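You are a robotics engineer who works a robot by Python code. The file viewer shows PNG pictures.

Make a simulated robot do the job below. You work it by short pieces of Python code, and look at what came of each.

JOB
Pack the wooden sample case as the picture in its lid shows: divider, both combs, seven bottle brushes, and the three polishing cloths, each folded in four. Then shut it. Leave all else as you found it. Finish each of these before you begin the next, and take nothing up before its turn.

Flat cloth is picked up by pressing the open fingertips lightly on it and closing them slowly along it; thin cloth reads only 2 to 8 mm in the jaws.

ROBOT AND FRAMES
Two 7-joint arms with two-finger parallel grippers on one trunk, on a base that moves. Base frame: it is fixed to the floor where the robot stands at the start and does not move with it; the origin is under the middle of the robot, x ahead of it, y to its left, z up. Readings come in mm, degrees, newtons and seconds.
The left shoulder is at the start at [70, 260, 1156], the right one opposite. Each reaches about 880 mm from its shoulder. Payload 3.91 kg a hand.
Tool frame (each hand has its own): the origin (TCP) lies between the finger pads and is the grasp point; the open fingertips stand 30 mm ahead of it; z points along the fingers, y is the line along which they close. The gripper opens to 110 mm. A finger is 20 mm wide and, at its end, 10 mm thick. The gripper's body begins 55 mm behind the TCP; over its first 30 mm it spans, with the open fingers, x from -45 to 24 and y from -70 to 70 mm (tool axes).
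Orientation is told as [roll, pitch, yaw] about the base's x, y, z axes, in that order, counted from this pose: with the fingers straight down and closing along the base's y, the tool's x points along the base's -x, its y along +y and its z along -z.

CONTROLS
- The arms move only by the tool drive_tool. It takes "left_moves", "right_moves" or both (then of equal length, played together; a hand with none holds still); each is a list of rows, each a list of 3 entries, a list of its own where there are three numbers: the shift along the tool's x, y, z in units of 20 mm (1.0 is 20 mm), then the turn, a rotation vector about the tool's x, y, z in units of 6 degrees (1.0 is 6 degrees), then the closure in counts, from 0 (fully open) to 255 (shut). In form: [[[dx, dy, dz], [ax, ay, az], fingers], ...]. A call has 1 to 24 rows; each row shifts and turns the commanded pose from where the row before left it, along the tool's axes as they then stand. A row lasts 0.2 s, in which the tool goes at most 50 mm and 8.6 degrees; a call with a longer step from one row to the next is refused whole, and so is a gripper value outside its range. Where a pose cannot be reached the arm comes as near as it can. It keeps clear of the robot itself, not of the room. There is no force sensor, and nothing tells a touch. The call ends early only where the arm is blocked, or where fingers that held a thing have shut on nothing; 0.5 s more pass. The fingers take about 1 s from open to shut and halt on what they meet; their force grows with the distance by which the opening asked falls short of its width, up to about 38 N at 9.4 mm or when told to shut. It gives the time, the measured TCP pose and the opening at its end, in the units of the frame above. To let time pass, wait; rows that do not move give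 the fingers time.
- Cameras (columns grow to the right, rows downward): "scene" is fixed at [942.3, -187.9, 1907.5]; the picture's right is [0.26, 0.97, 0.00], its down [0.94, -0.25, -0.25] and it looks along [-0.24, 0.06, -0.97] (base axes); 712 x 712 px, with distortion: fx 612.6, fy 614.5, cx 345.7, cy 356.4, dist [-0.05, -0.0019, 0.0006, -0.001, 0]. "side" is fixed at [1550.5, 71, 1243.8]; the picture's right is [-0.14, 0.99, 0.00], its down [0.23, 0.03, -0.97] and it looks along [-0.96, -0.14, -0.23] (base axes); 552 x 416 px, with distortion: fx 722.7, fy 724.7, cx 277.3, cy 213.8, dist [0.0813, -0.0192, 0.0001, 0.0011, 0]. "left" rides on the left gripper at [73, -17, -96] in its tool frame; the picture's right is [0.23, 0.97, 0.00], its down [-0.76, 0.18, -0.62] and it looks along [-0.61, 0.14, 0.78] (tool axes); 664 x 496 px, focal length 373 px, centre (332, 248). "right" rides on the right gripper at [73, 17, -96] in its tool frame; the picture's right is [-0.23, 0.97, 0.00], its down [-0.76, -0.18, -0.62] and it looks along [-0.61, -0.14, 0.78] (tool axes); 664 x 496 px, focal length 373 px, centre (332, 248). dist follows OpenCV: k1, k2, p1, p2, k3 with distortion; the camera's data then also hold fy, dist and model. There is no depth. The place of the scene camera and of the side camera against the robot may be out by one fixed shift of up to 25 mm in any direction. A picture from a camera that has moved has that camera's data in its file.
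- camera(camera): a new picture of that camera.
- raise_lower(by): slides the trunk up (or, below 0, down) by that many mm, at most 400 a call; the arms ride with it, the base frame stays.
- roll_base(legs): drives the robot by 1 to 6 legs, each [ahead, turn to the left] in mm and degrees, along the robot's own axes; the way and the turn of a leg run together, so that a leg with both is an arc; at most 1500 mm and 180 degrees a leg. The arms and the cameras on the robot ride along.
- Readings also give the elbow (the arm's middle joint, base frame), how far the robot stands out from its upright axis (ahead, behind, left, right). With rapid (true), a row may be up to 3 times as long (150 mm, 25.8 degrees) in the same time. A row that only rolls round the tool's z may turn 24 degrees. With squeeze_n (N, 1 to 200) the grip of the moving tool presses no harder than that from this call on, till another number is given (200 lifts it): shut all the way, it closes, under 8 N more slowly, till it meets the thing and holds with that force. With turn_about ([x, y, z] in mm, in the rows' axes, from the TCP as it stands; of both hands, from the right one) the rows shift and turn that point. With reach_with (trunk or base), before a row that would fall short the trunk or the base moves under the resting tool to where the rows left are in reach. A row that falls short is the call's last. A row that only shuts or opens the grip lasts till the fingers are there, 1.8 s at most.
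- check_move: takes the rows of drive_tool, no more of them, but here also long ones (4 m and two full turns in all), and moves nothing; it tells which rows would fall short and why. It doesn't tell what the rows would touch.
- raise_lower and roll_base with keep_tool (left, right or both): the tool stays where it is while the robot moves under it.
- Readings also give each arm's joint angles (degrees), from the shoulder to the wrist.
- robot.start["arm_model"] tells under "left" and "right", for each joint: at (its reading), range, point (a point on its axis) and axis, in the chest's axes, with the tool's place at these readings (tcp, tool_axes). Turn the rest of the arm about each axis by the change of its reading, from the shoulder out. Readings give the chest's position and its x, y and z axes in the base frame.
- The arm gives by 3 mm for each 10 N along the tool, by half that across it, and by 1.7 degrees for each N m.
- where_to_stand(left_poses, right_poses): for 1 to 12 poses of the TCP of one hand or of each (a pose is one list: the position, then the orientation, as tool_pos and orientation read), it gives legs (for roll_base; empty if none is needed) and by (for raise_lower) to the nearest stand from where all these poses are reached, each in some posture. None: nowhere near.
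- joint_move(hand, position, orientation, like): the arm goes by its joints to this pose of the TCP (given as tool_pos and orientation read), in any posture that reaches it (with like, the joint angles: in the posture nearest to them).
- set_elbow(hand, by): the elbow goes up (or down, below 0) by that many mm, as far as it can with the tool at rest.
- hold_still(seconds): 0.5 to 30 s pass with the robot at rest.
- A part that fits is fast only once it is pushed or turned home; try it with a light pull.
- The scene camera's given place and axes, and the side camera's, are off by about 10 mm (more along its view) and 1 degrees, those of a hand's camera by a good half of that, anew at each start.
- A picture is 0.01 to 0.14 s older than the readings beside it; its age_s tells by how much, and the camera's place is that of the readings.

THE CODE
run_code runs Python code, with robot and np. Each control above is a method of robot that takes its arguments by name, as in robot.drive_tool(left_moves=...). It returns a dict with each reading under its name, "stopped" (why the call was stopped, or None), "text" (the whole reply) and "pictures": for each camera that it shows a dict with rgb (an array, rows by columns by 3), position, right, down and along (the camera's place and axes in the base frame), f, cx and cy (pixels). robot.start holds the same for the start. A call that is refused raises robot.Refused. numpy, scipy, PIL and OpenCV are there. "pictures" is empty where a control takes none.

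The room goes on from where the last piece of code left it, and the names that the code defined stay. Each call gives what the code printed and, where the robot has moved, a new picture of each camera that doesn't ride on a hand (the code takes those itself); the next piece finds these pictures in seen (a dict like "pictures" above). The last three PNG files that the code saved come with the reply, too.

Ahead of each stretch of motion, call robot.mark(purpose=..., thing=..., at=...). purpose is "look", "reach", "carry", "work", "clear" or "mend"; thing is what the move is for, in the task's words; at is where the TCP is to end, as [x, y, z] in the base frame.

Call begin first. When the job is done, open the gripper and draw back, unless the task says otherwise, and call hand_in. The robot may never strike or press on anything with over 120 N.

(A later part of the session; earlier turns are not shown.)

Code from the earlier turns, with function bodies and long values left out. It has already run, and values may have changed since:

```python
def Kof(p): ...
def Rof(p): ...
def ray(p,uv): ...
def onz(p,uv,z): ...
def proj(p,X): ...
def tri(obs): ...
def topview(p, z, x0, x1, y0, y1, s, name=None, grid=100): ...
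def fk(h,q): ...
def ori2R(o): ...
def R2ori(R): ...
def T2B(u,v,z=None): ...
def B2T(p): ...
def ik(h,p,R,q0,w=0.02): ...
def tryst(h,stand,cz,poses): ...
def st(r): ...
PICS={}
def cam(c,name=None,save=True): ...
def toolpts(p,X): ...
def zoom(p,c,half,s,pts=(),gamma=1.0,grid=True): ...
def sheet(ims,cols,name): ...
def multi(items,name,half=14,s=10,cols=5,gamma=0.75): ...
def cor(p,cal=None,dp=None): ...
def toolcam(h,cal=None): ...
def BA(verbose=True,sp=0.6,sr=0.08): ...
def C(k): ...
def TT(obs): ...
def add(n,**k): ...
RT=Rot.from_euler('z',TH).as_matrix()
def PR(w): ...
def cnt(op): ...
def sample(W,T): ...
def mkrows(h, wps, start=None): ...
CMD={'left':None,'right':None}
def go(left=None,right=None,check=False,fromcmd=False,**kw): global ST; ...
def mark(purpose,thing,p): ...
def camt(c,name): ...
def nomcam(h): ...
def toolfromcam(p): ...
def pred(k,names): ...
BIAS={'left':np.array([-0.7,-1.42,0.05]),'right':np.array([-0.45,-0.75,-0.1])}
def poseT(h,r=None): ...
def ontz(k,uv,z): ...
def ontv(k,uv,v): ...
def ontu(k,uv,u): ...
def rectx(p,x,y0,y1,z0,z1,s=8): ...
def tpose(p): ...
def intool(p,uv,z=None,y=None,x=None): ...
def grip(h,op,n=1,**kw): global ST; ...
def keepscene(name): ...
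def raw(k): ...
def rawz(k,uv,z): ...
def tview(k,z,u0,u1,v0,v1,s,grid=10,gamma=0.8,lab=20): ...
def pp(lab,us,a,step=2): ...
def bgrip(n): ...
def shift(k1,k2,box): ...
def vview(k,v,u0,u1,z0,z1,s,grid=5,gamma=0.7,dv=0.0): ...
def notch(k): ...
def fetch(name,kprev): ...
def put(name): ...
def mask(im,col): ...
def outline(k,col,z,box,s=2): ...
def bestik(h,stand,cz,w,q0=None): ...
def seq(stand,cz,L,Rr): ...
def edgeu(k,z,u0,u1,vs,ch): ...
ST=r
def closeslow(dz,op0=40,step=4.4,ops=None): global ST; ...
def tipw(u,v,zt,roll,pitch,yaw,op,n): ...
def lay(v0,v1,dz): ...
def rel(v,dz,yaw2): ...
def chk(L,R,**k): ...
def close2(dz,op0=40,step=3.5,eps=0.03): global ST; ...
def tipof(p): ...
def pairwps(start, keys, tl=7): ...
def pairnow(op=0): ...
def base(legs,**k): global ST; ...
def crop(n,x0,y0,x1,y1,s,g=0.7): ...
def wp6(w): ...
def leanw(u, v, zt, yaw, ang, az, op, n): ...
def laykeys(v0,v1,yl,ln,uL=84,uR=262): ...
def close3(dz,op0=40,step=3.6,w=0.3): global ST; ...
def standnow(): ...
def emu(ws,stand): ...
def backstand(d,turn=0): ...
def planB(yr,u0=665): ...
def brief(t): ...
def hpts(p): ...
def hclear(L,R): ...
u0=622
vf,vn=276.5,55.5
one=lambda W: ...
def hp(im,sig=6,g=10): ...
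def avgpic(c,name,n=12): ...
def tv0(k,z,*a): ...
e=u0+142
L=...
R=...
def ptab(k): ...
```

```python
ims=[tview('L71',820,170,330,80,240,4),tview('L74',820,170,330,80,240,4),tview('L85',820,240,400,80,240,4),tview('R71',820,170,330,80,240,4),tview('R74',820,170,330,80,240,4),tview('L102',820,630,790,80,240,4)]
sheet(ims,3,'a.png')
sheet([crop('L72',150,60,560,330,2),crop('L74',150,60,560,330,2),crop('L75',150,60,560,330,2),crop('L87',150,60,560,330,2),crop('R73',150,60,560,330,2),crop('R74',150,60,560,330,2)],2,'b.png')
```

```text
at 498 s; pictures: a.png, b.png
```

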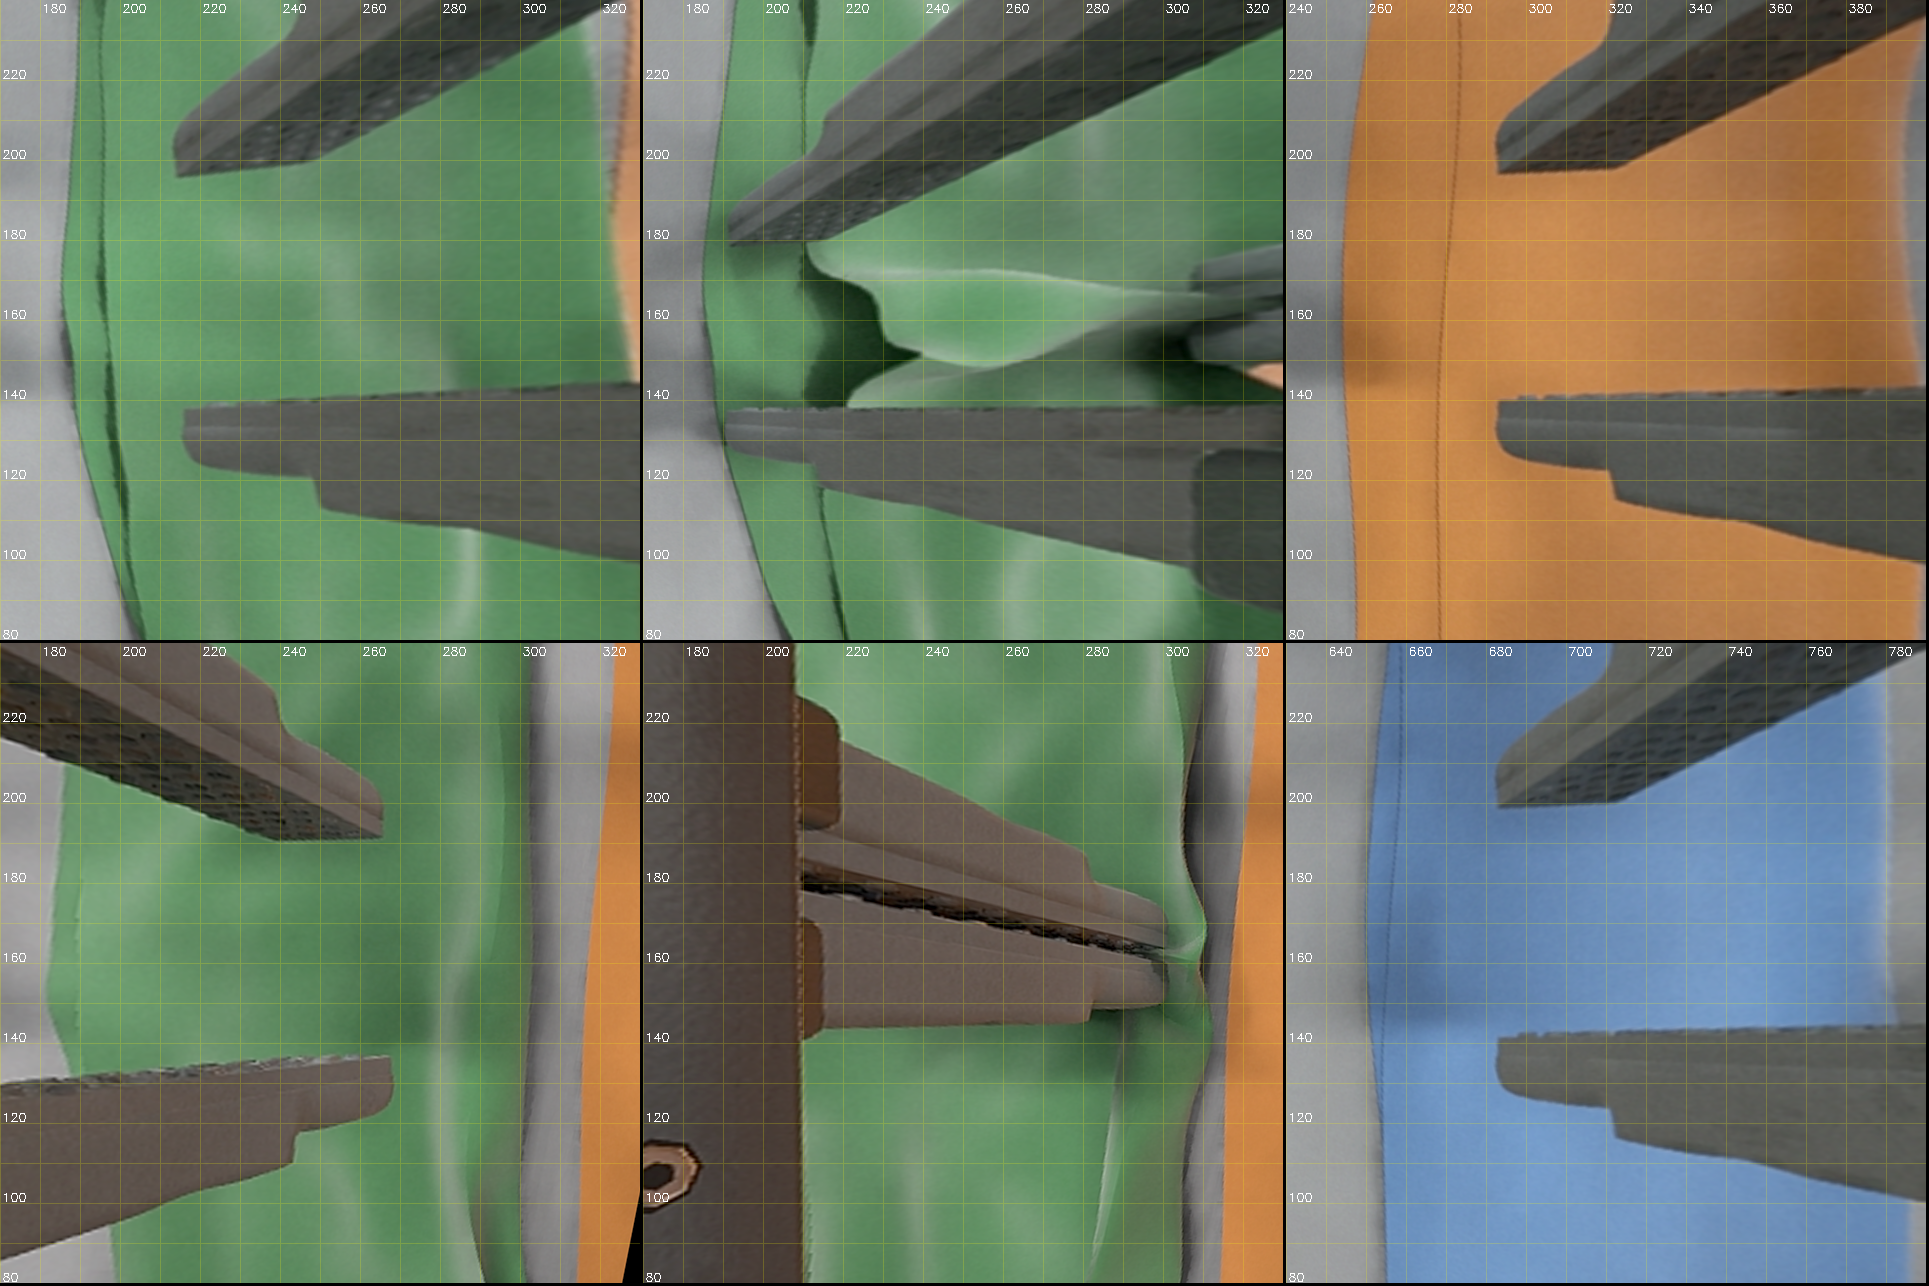

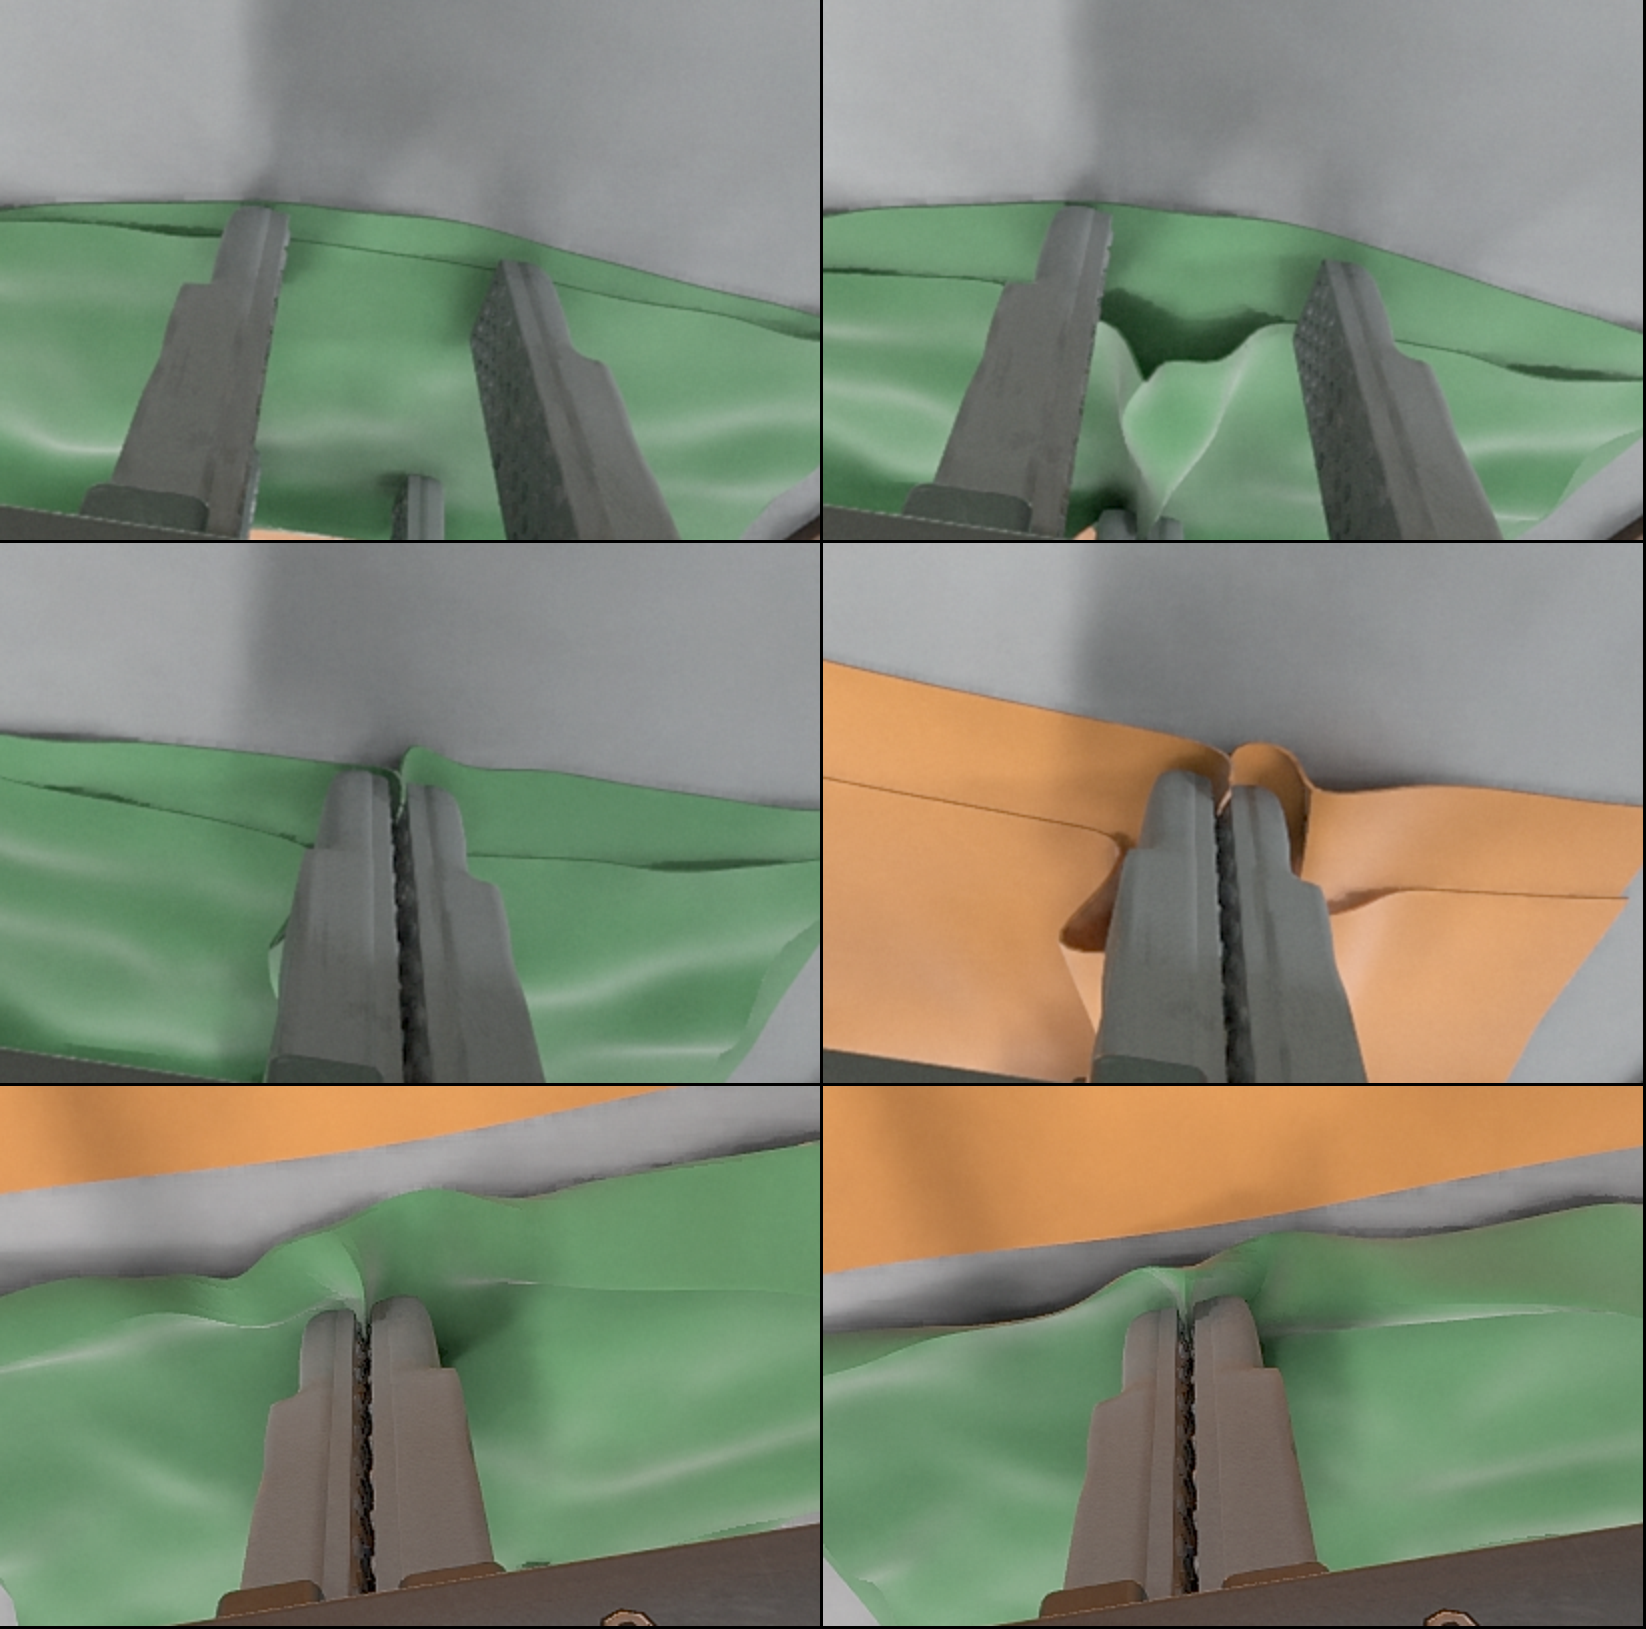

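```python
for h in CMD: CMD[h]=poseT(h)
L=[tipw(660.5,172,838,0,-18,0,40,3),tipw(660.8,173,822.6,0,-18,0,40,3)]
R=[tipw(759,167,838,0,-7,180,40,3),tipw(758,167.5,821.4,0,-7,180,40,3)]
print(hclear(L,R)); t=chk(L,R); print(t)
if t=='every row is in reach':
    mark('reach','blue polishing cloth',L[-1])
    go(left=L,right=R,fromcmd=True)
    camt('left','L103'); camt('right','R103')
    sheet([tview('L103',820,630,730,110,230,7),tview('R103',822,700,800,110,230,7)],2,'a.png')
```

```text
[37, 42, 46, 48, 47, 47, 47]
every row is in reach
left_moves 6 rows, max step 13.3 4.6
right_moves 6 rows, max step 12.8 0.1
left at [651.7 172.3 852.9  -0.1 -17.7  -0.2] err [ 0.1 -0.7  1.8 -0.1  0.3 -0.2] open 39.2 q [94.0, 21.0, -108.0, 132.0, -61.0, -18.0, 125.0]
right at [762.4 167.2 852.7   0.1  -7.  180. ] err [ 0.8 -0.3  1.5  0.1  0.   0. ] open 38.5 q [107.0, 2.0, -123.0, 114.0, -47.0, 4.0, 90.0]
stopped None t 499.4 chest z 1154.5
L103 cam in tool [73.15, -18.38, -96.06] age 0.028
R103 cam in tool [71.91, 17.82, -95.55] age 0.036
at 499 s; pictures: scene, side, L103.png, R103.png, a.png
```

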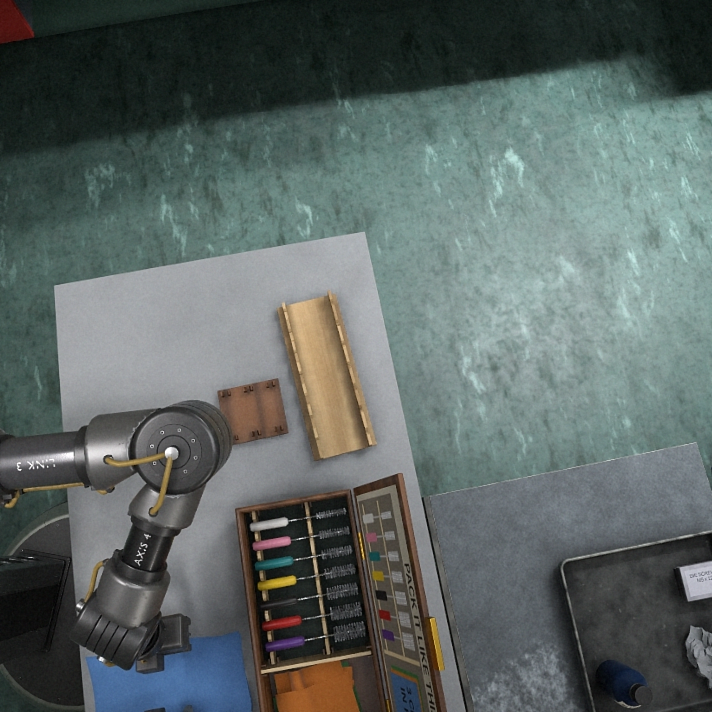

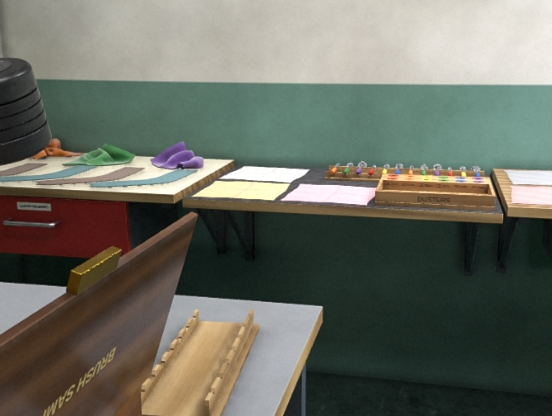

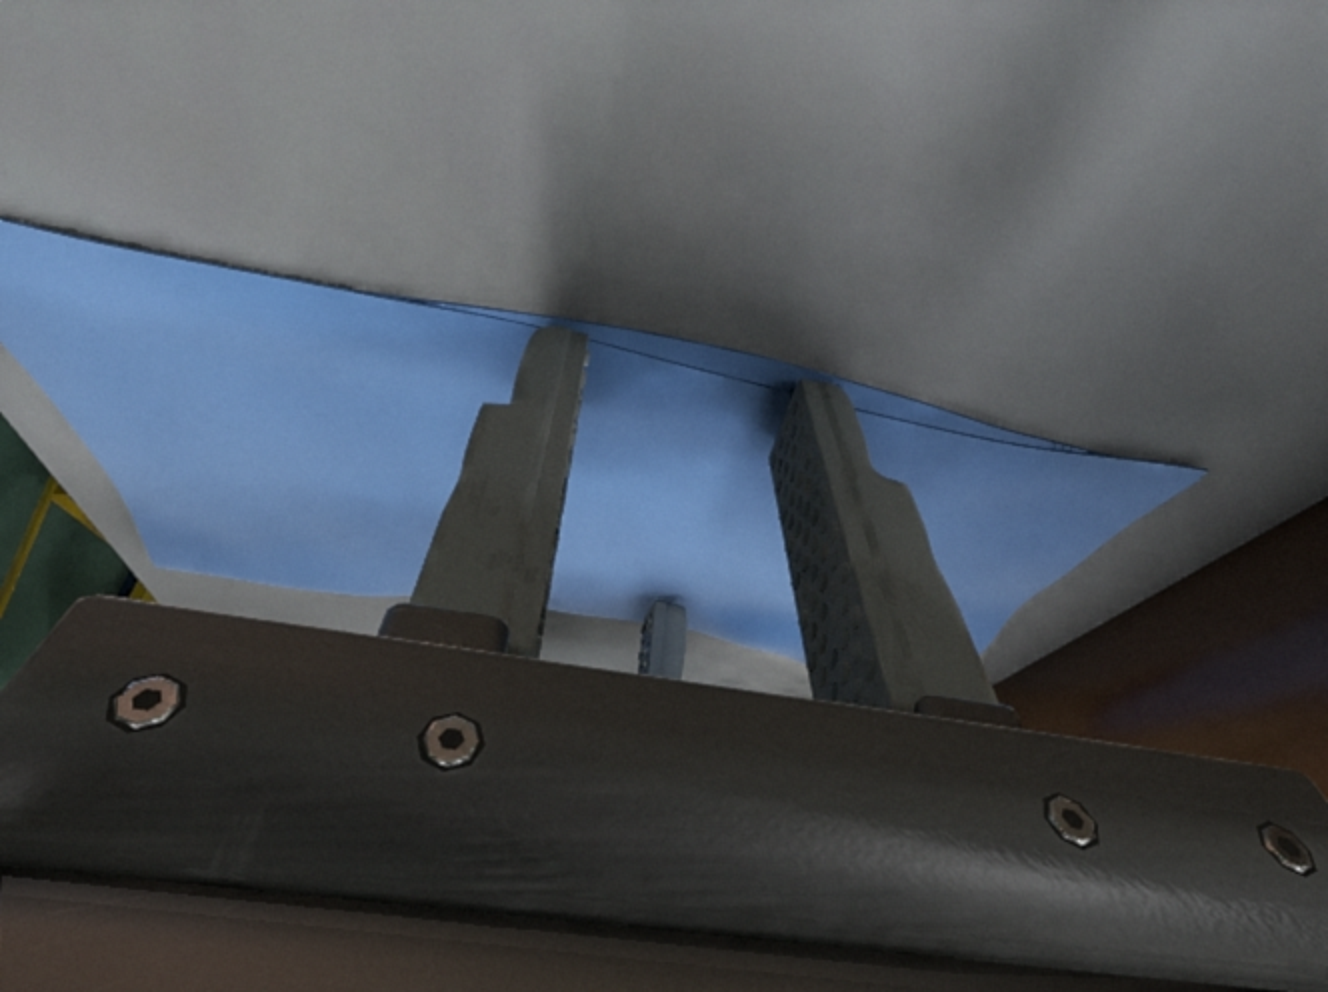

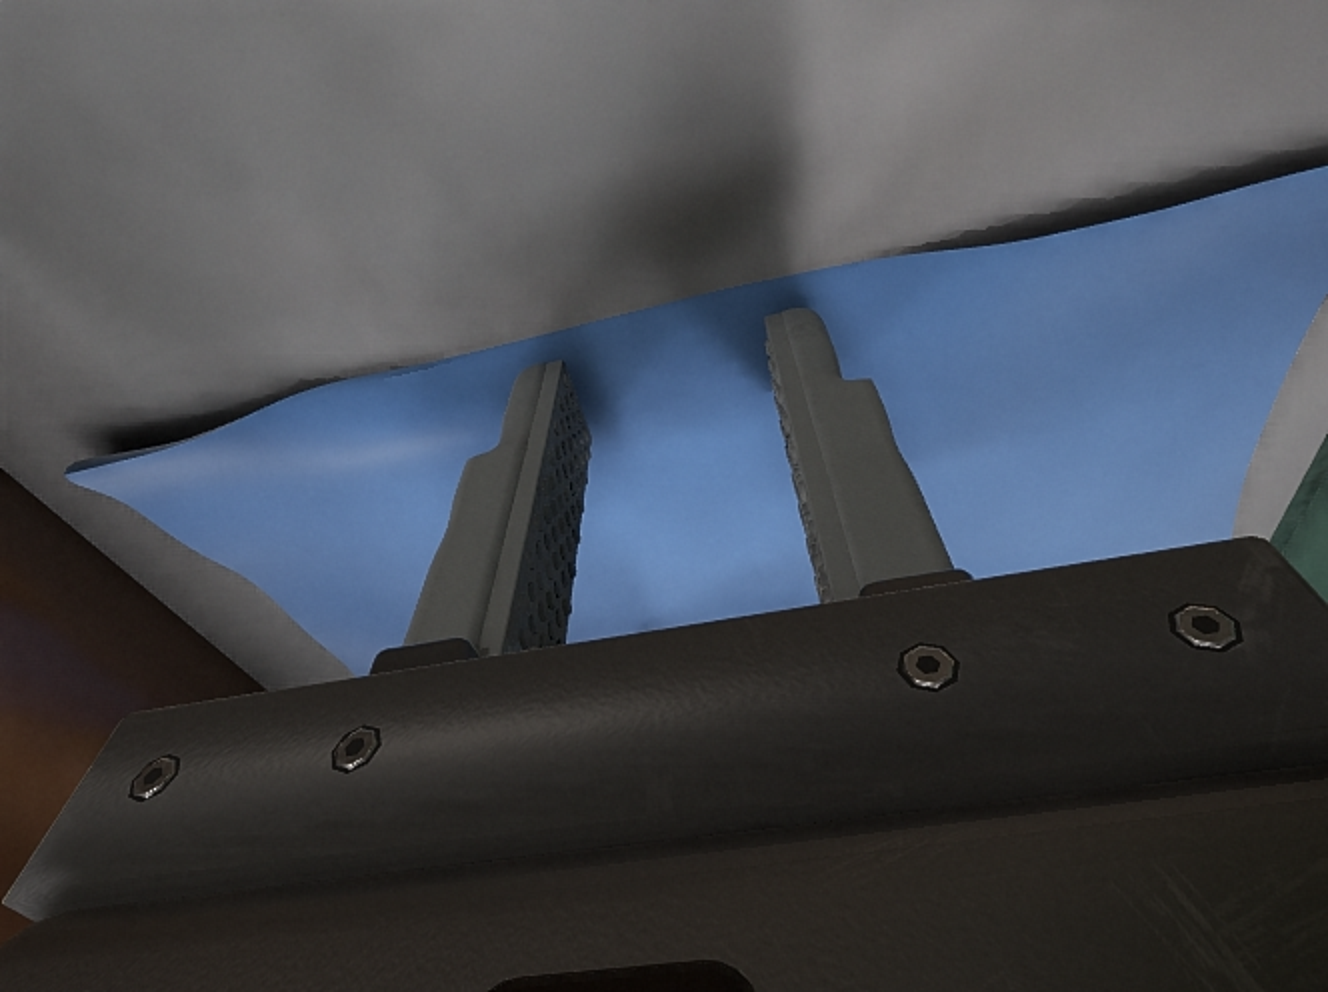

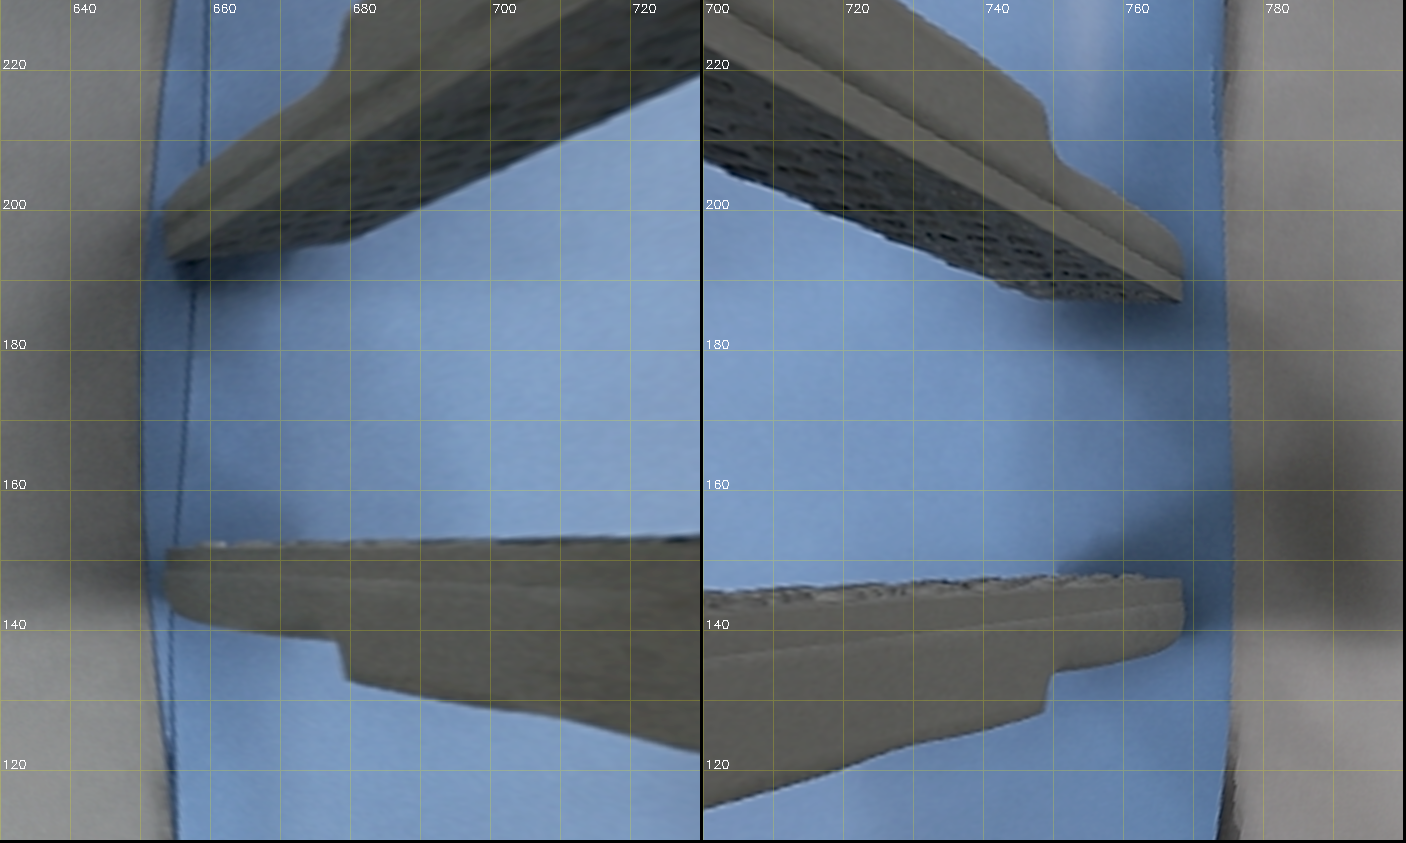

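```python
mark('work','blue polishing cloth',(776,167.5,857))
close2({'right':-0.9},op0=38.5,step=4.4,eps=0.03)
if 1.2<ST['right_opening']<6:
    R=[tipw(761,167.3,826,0,-7,180,0,2),tipw(772.5,167.3,828,0,-7,180,0,3)]
    go(right=R,fromcmd=True)
camt('left','L104'); camt('right','R104')
sheet([tview('L104',820,630,800,20,310,3),tview('R104',822,650,820,20,310,3)],2,'a.png')
```

```text
right [ 761.7  167.7  852.6   -0.1   -7.1 -179.9] lag 2.7 open 2.2
None 503.8
right_moves 5 rows, max step 4.8 0.0
right at [ 776.7  167.2  858.2    0.1   -7.  -179.9] err [   0.5   -0.1    0.4    0.1   -0.  -359.9] open 1.8 q [108.0, 4.0, -124.0, 115.0, -46.0, 4.0, 88.0]
stopped None t 505.2 chest z 1155.3
L104 cam in tool [73.26, -18.55, -96.09] age 0.034
R104 cam in tool [72.07, 17.85, -95.57] age 0.042
at 505 s; pictures: scene, side, L104.png, R104.png, a.png
```

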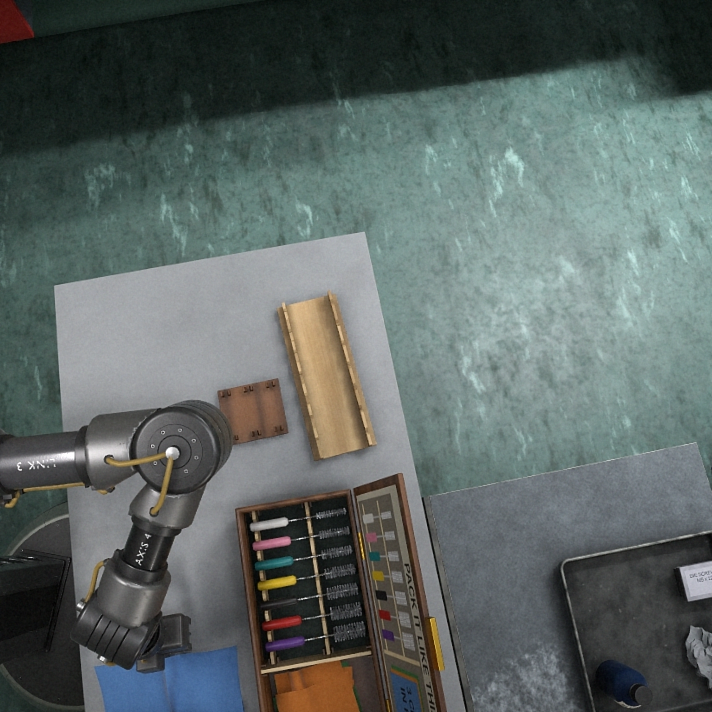

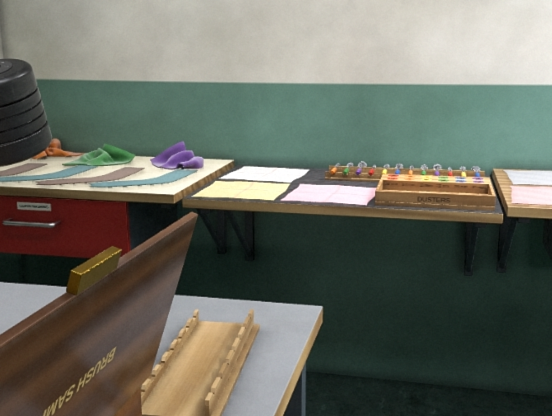

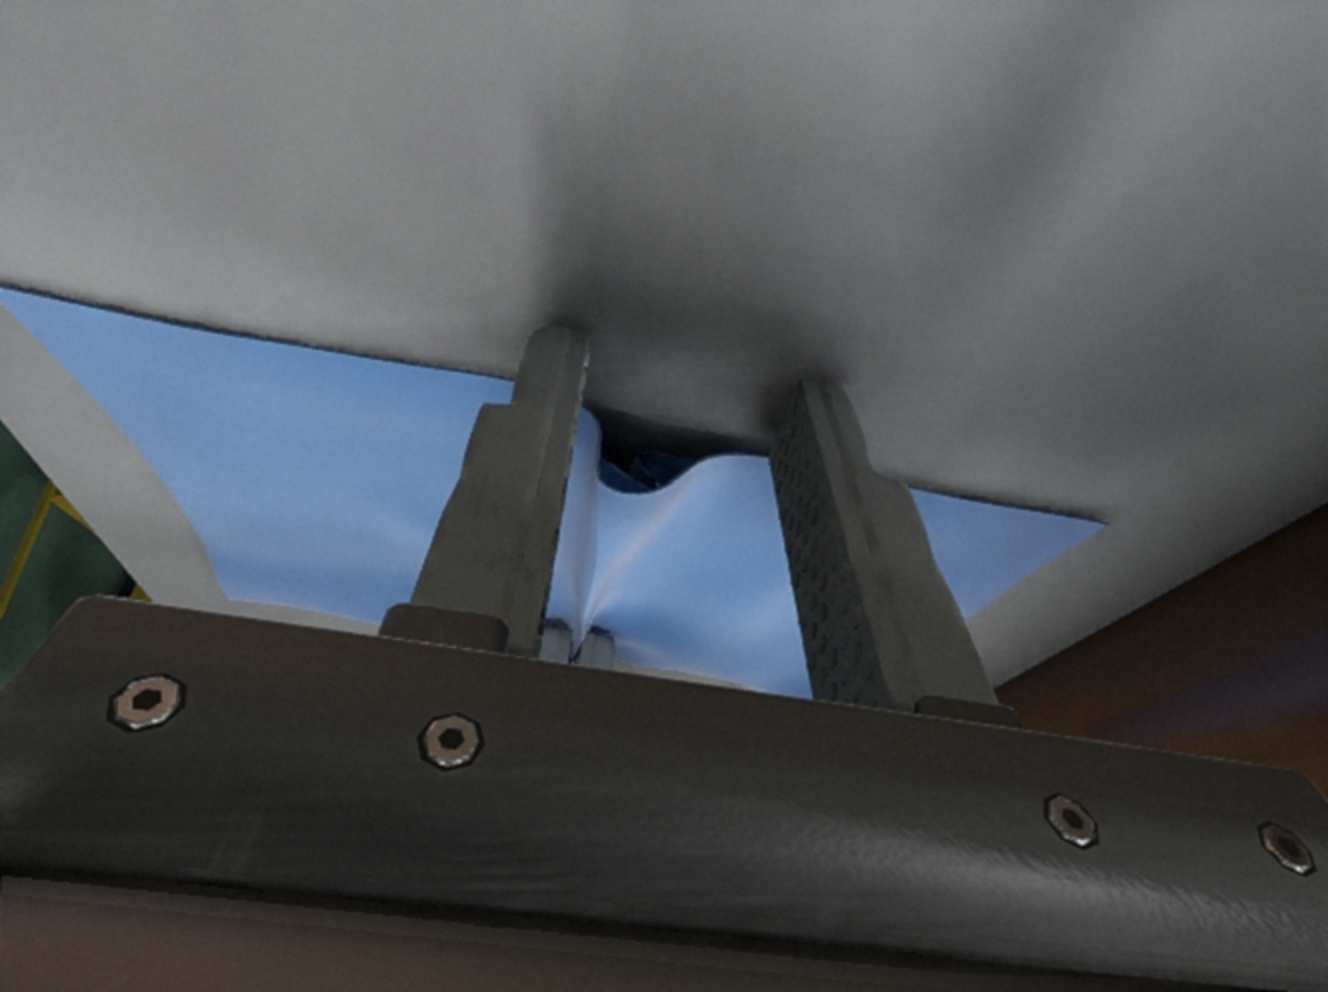

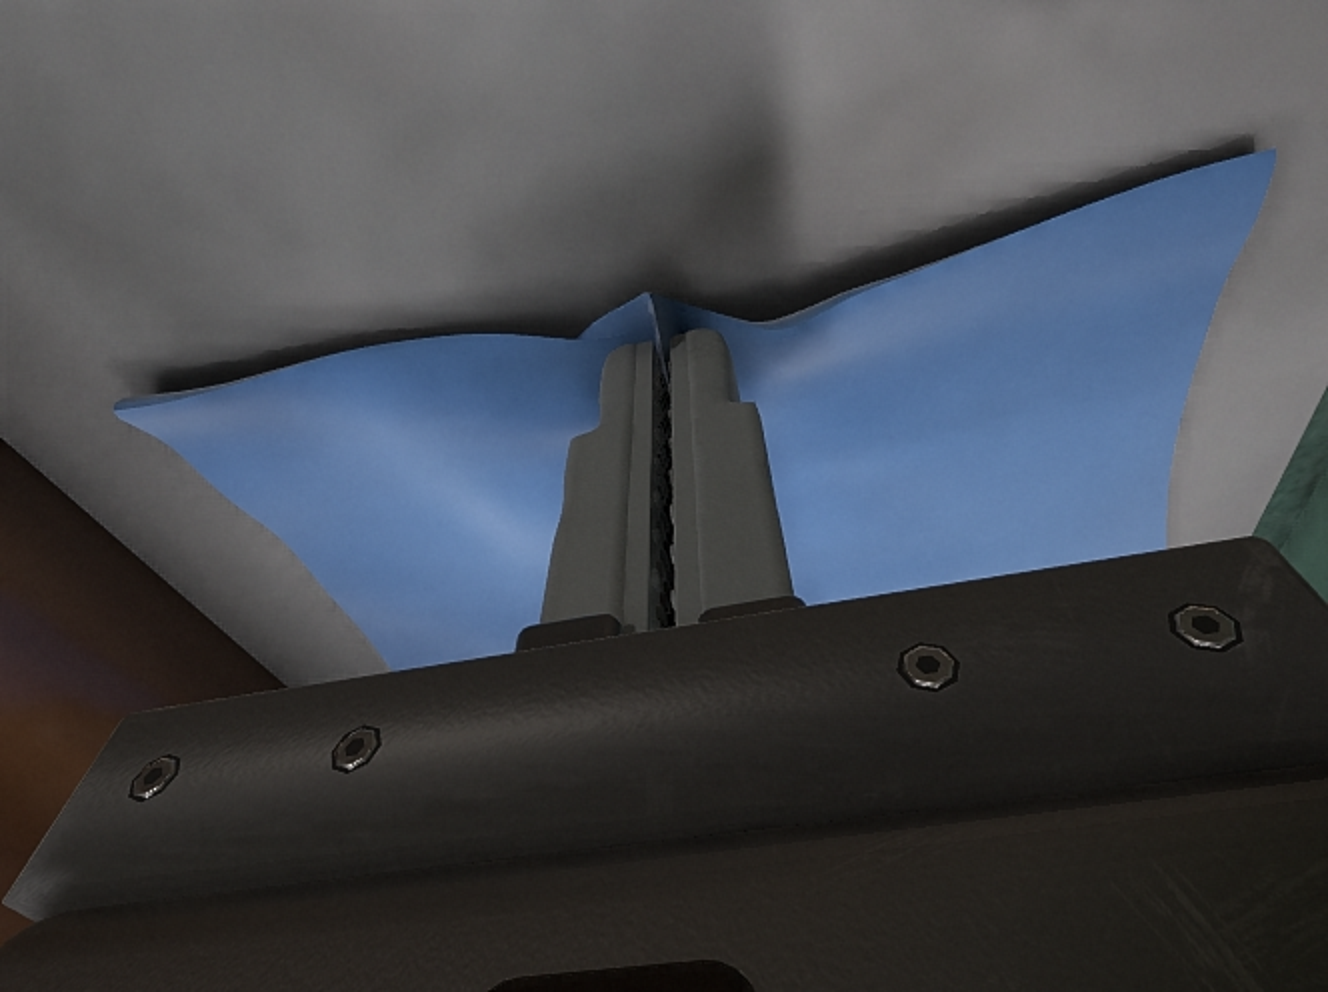

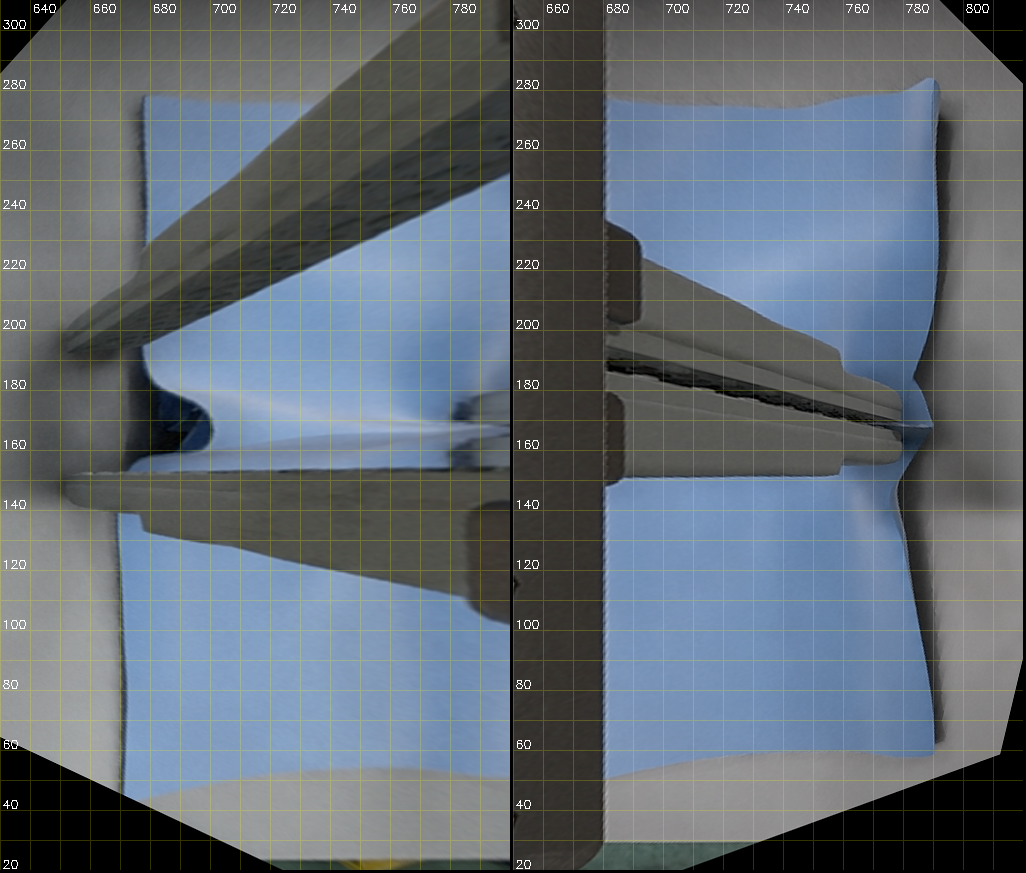

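```python
avgpic('left','L104a',16)
sheet([crop('L104a',270,180,400,270,10,0.35)],1,'a.png')
sheet([crop('L104a',0,130,280,230,5,0.5),crop('L104a',384,200,664,300,5,0.5)],1,'b.png')
sheet([tview('L104a',819.5,650,730,130,210,12,gamma=0.4)],1,'c.png')
```

```text
at 505 s; pictures: a.png, b.png, c.png
```

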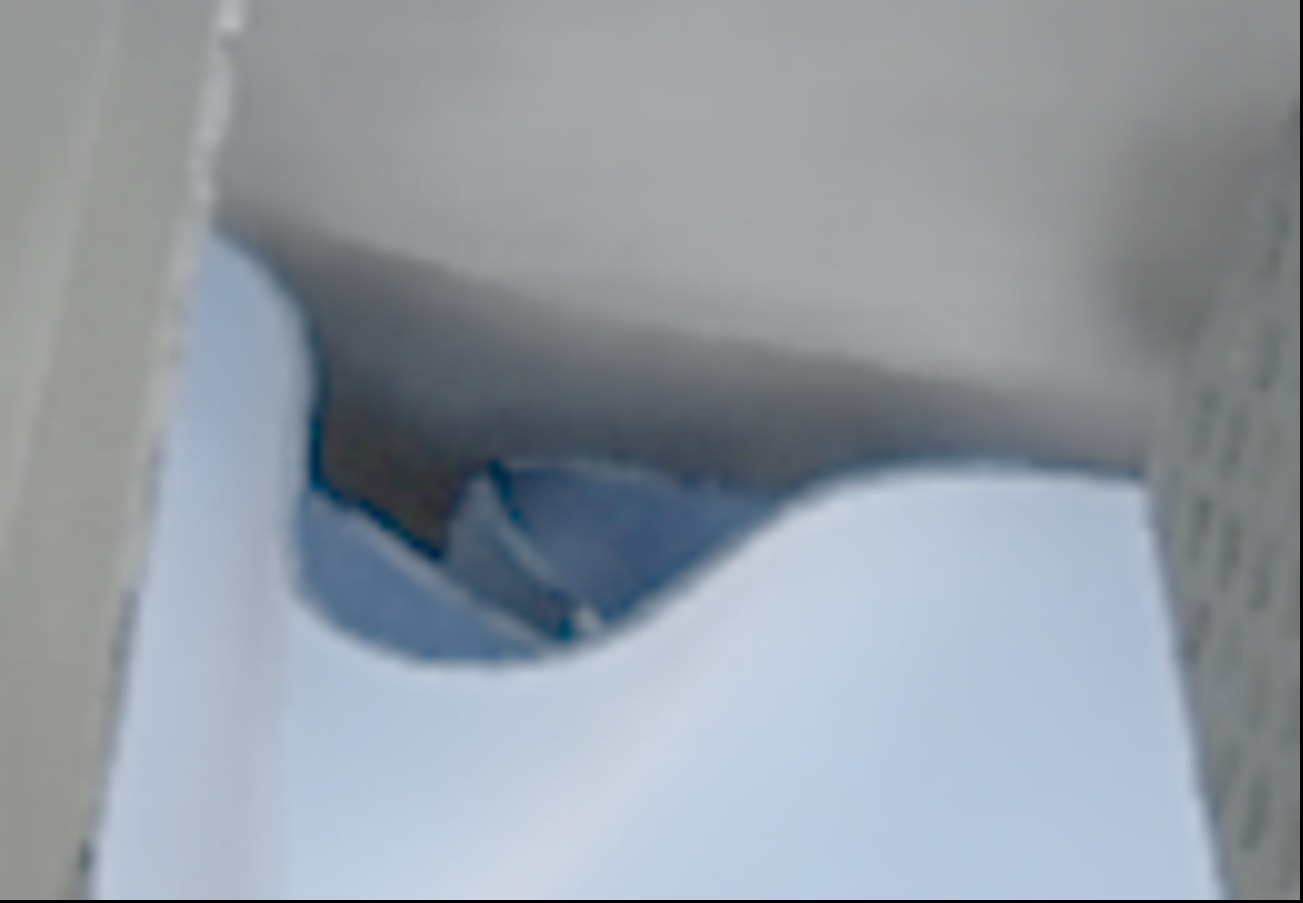

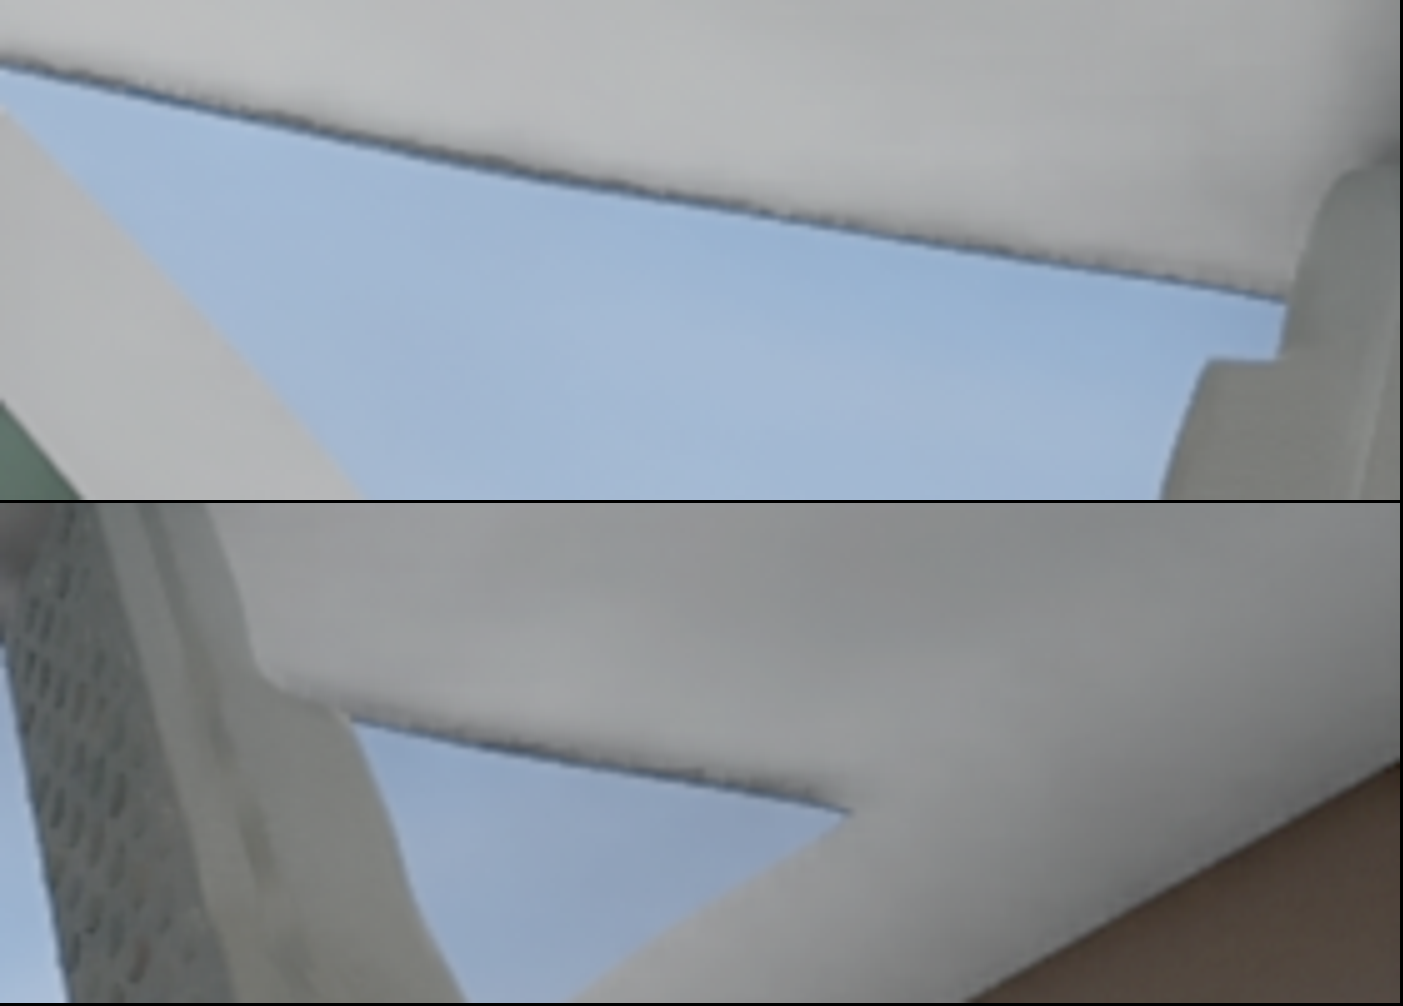

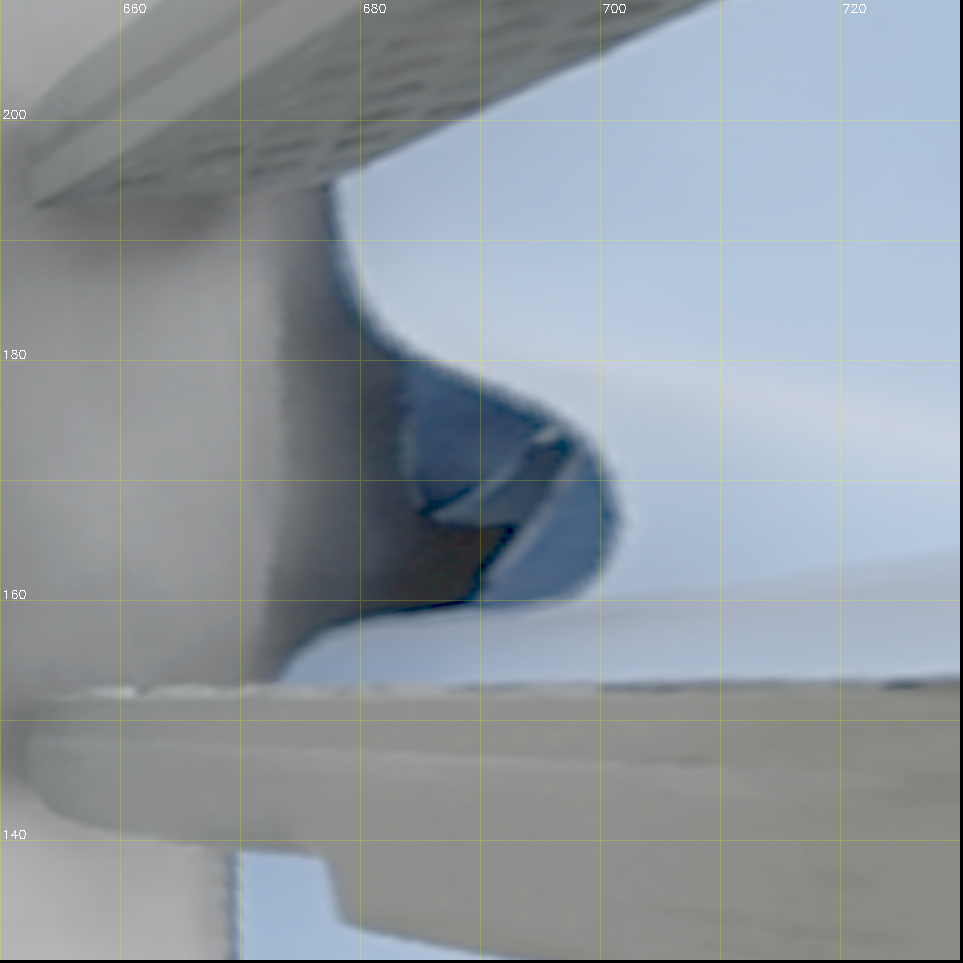

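```python
for i in range(44,68):
    print(i,*[(ptab(c+str(i)) if c+str(i) in PICS else None) for c in 'LR'])
print([k for k in PICS if k[0]=='L'][-75:])
```

```text
44 (array([190.6, 159.1, 822.9]), array([ 0.3, -6.6,  1.5]), 2.0) (array([277.1, 160.8, 822.8]), array([  -0.2,   -7.2, -178.7]), 1.8)
45 (array([198.3, 158.6, 828. ]), array([ 0.1, -9.8,  1.5]), 1.8) None
46 (array([180.3, 159.1, 822.3]), array([-0.2, -6.9,  1.5]), 42.2) None
47 (array([180.7, 159.5, 822.2]), array([ 0. , -6.6,  1.5]), 1.8) None
48 (array([180.6, 159.3, 862.6]), array([-0.1, -6.7,  1.5]), 1.8) (array([277.6, 161.7, 862.2]), array([  -0.1,   -7. , -178.7]), 1.8)
49 (array([181.7, 159.6, 919.1]), array([ 0. , -6.7,  1.5]), 1.8) (array([276.2, 160.6, 919. ]), array([  -0.2,   -7.1, -178.6]), 1.8)
50 (array([ 196.2,  130.3, 1052.5]), array([ 0. , -6.8, 68.5]), 1.8) (array([ 229.8,  218. , 1052.4]), array([   0.2,   -7.1, -111.5]), 1.8)
51 (array([ 750.3,  332.6, 1052.4]), array([-0.1, -6.9, -0.9]), 1.8) (array([ 843.9,  333.1, 1052.5]), array([  0.3,  -7. , 179.4]), 1.8)
52 (array([ 750.3,  332.6, 1052.4]), array([-0.1, -6.9, -0.9]), 1.8) (array([ 843.9,  333.1, 1052.5]), array([  0.3,  -7. , 179.4]), 1.8)
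53 (array([ 213.9,  151.6, 1111.6]), array([ 0.3, -7. , 83.2]), 1.8) (array([ 225.9,  246.1, 1112.5]), array([ -0.1,  -7.2, -96.8]), 1.8)
54 (array([117.7,  98.9, 833.1]), array([-0.2, -7.1, 83.2]), 1.8) (array([129.7, 193. , 833.5]), array([ -0.1,  -7.2, -96.8]), 1.8)
55 (array([204.7, 112. , 884.6]), array([ 0.,  0., 93.]), 27.8) (array([214.4, 276.3, 890. ]), array([  0.2,  -0.3, -92.1]), 28.5)
56 (array([204.6, 113. , 821.7]), array([ 0.1,  0. , 97.1]), 24.8) (array([221.7, 277.7, 822.8]), array([ -0.1,  -0.1, -93.2]), 23.5)
57 (array([205.3, 107.6, 857.5]), array([ 0.1, -0.3, 95.1]), 2.0) (array([219.5, 285.4, 858.7]), array([ -0.2,  -0.2, -92.4]), 0.0)
58 (array([ 43.1, 116.5, 881.3]), array([-0.1,  0.2, 90.1]), 2.0) (array([193.2, 113. , 874.6]), array([  0.1,   0. , -90. ]), 25.0)
59 None (array([187.2, 110.7, 821.8]), array([  0. ,   0.3, -90.1]), 2.0)
60 (array([  77.7,   70.2, 1100.7]), array([-0.3,  0.2, 90. ]), 2.0) (array([ 254. ,   70.4, 1099.7]), array([ -0.1,   0.1, -90. ]), 2.0)
61 (array([  87.4,  262.7, 1084.4]), array([ -2.9, -13.9, 139.8]), 2.5) (array([ 259.9,  262. , 1084.9]), array([ -0.4,  -0.2, -89.8]), 2.0)
62 (array([ 88.9,  46.1, 831.9]), array([ -0.7,  -3. , 139.7]), 2.2) (array([257.7,  46.2, 831. ]), array([  0. ,  -0.1, -90. ]), 2.0)
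63 (array([171.5,  48.2, 895.1]), array([ 0.2,  0.1, 89.9]), 39.5) (array([168.2, 243. , 899.8]), array([ -0. ,  -0.2, -89.9]), 39.8)
64 (array([159.3,  41.5, 821.4]), array([ 0. ,  0. , 90.2]), 2.0) (array([154.9, 235.5, 822. ]), array([ -0.2,   0.2, -90. ]), 2.5)
65 (array([135. ,  50.1, 952. ]), array([ 0. ,  0. , 90.1]), 2.0) (array([135.7, 265. , 952.4]), array([ -0.1,   0. , -89.9]), 2.5)
66 (array([277.7,  50.4, 829.5]), array([19.9, -0.2, 90.1]), 2.0) (array([278.6, 265.8, 829.2]), array([-20. ,   0. , -90.1]), 2.2)
67 (array([297.6,  50.6, 829.6]), array([13.9,  0. , 90. ]), 2.0) (array([293.1, 267.8, 828.9]), array([-14.1,   0.1, -90. ]), 2.2)
['L31', 'L32', 'L33', 'L34', 'L35', 'L36', 'L37', 'L38', 'L39', 'L40', 'L41', 'L42', 'L43', 'L44', 'L45', 'L46', 'L47', 'L48', 'L49', 'L50', 'L51', 'L52', 'L53', 'L54', 'L55', 'L56', 'L57', 'L58', 'L60', 'L61', 'L62', 'L63', 'L64', 'L65', 'L66', 'L67', 'L68', 'L69', 'L70', 'L71', 'L72', 'L73', 'L74', 'L75', 'L76', 'L77', 'L78', 'L79', 'L80', 'L81', 'L82', 'L83', 'L84', 'L85', 'L86', 'L87', 'L88', 'L89', 'L90', 'L91', 'L92', 'L93', 'L94', 'L95', 'L96', 'L97', 'L98', 'L99', 'L100', 'L101', 'L101a', 'L102', 'L103', 'L104', 'L104a']
at 505 s; pictures: none, as the robot has not moved
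```

```python
sheet([crop(k,200,70,480,280,2,0.6) for k in ('L43','L44','L45','L46','L47','L48','L49','L50','L51')],3,'a.png')
```

```text
at 505 s; pictures: a.png
```

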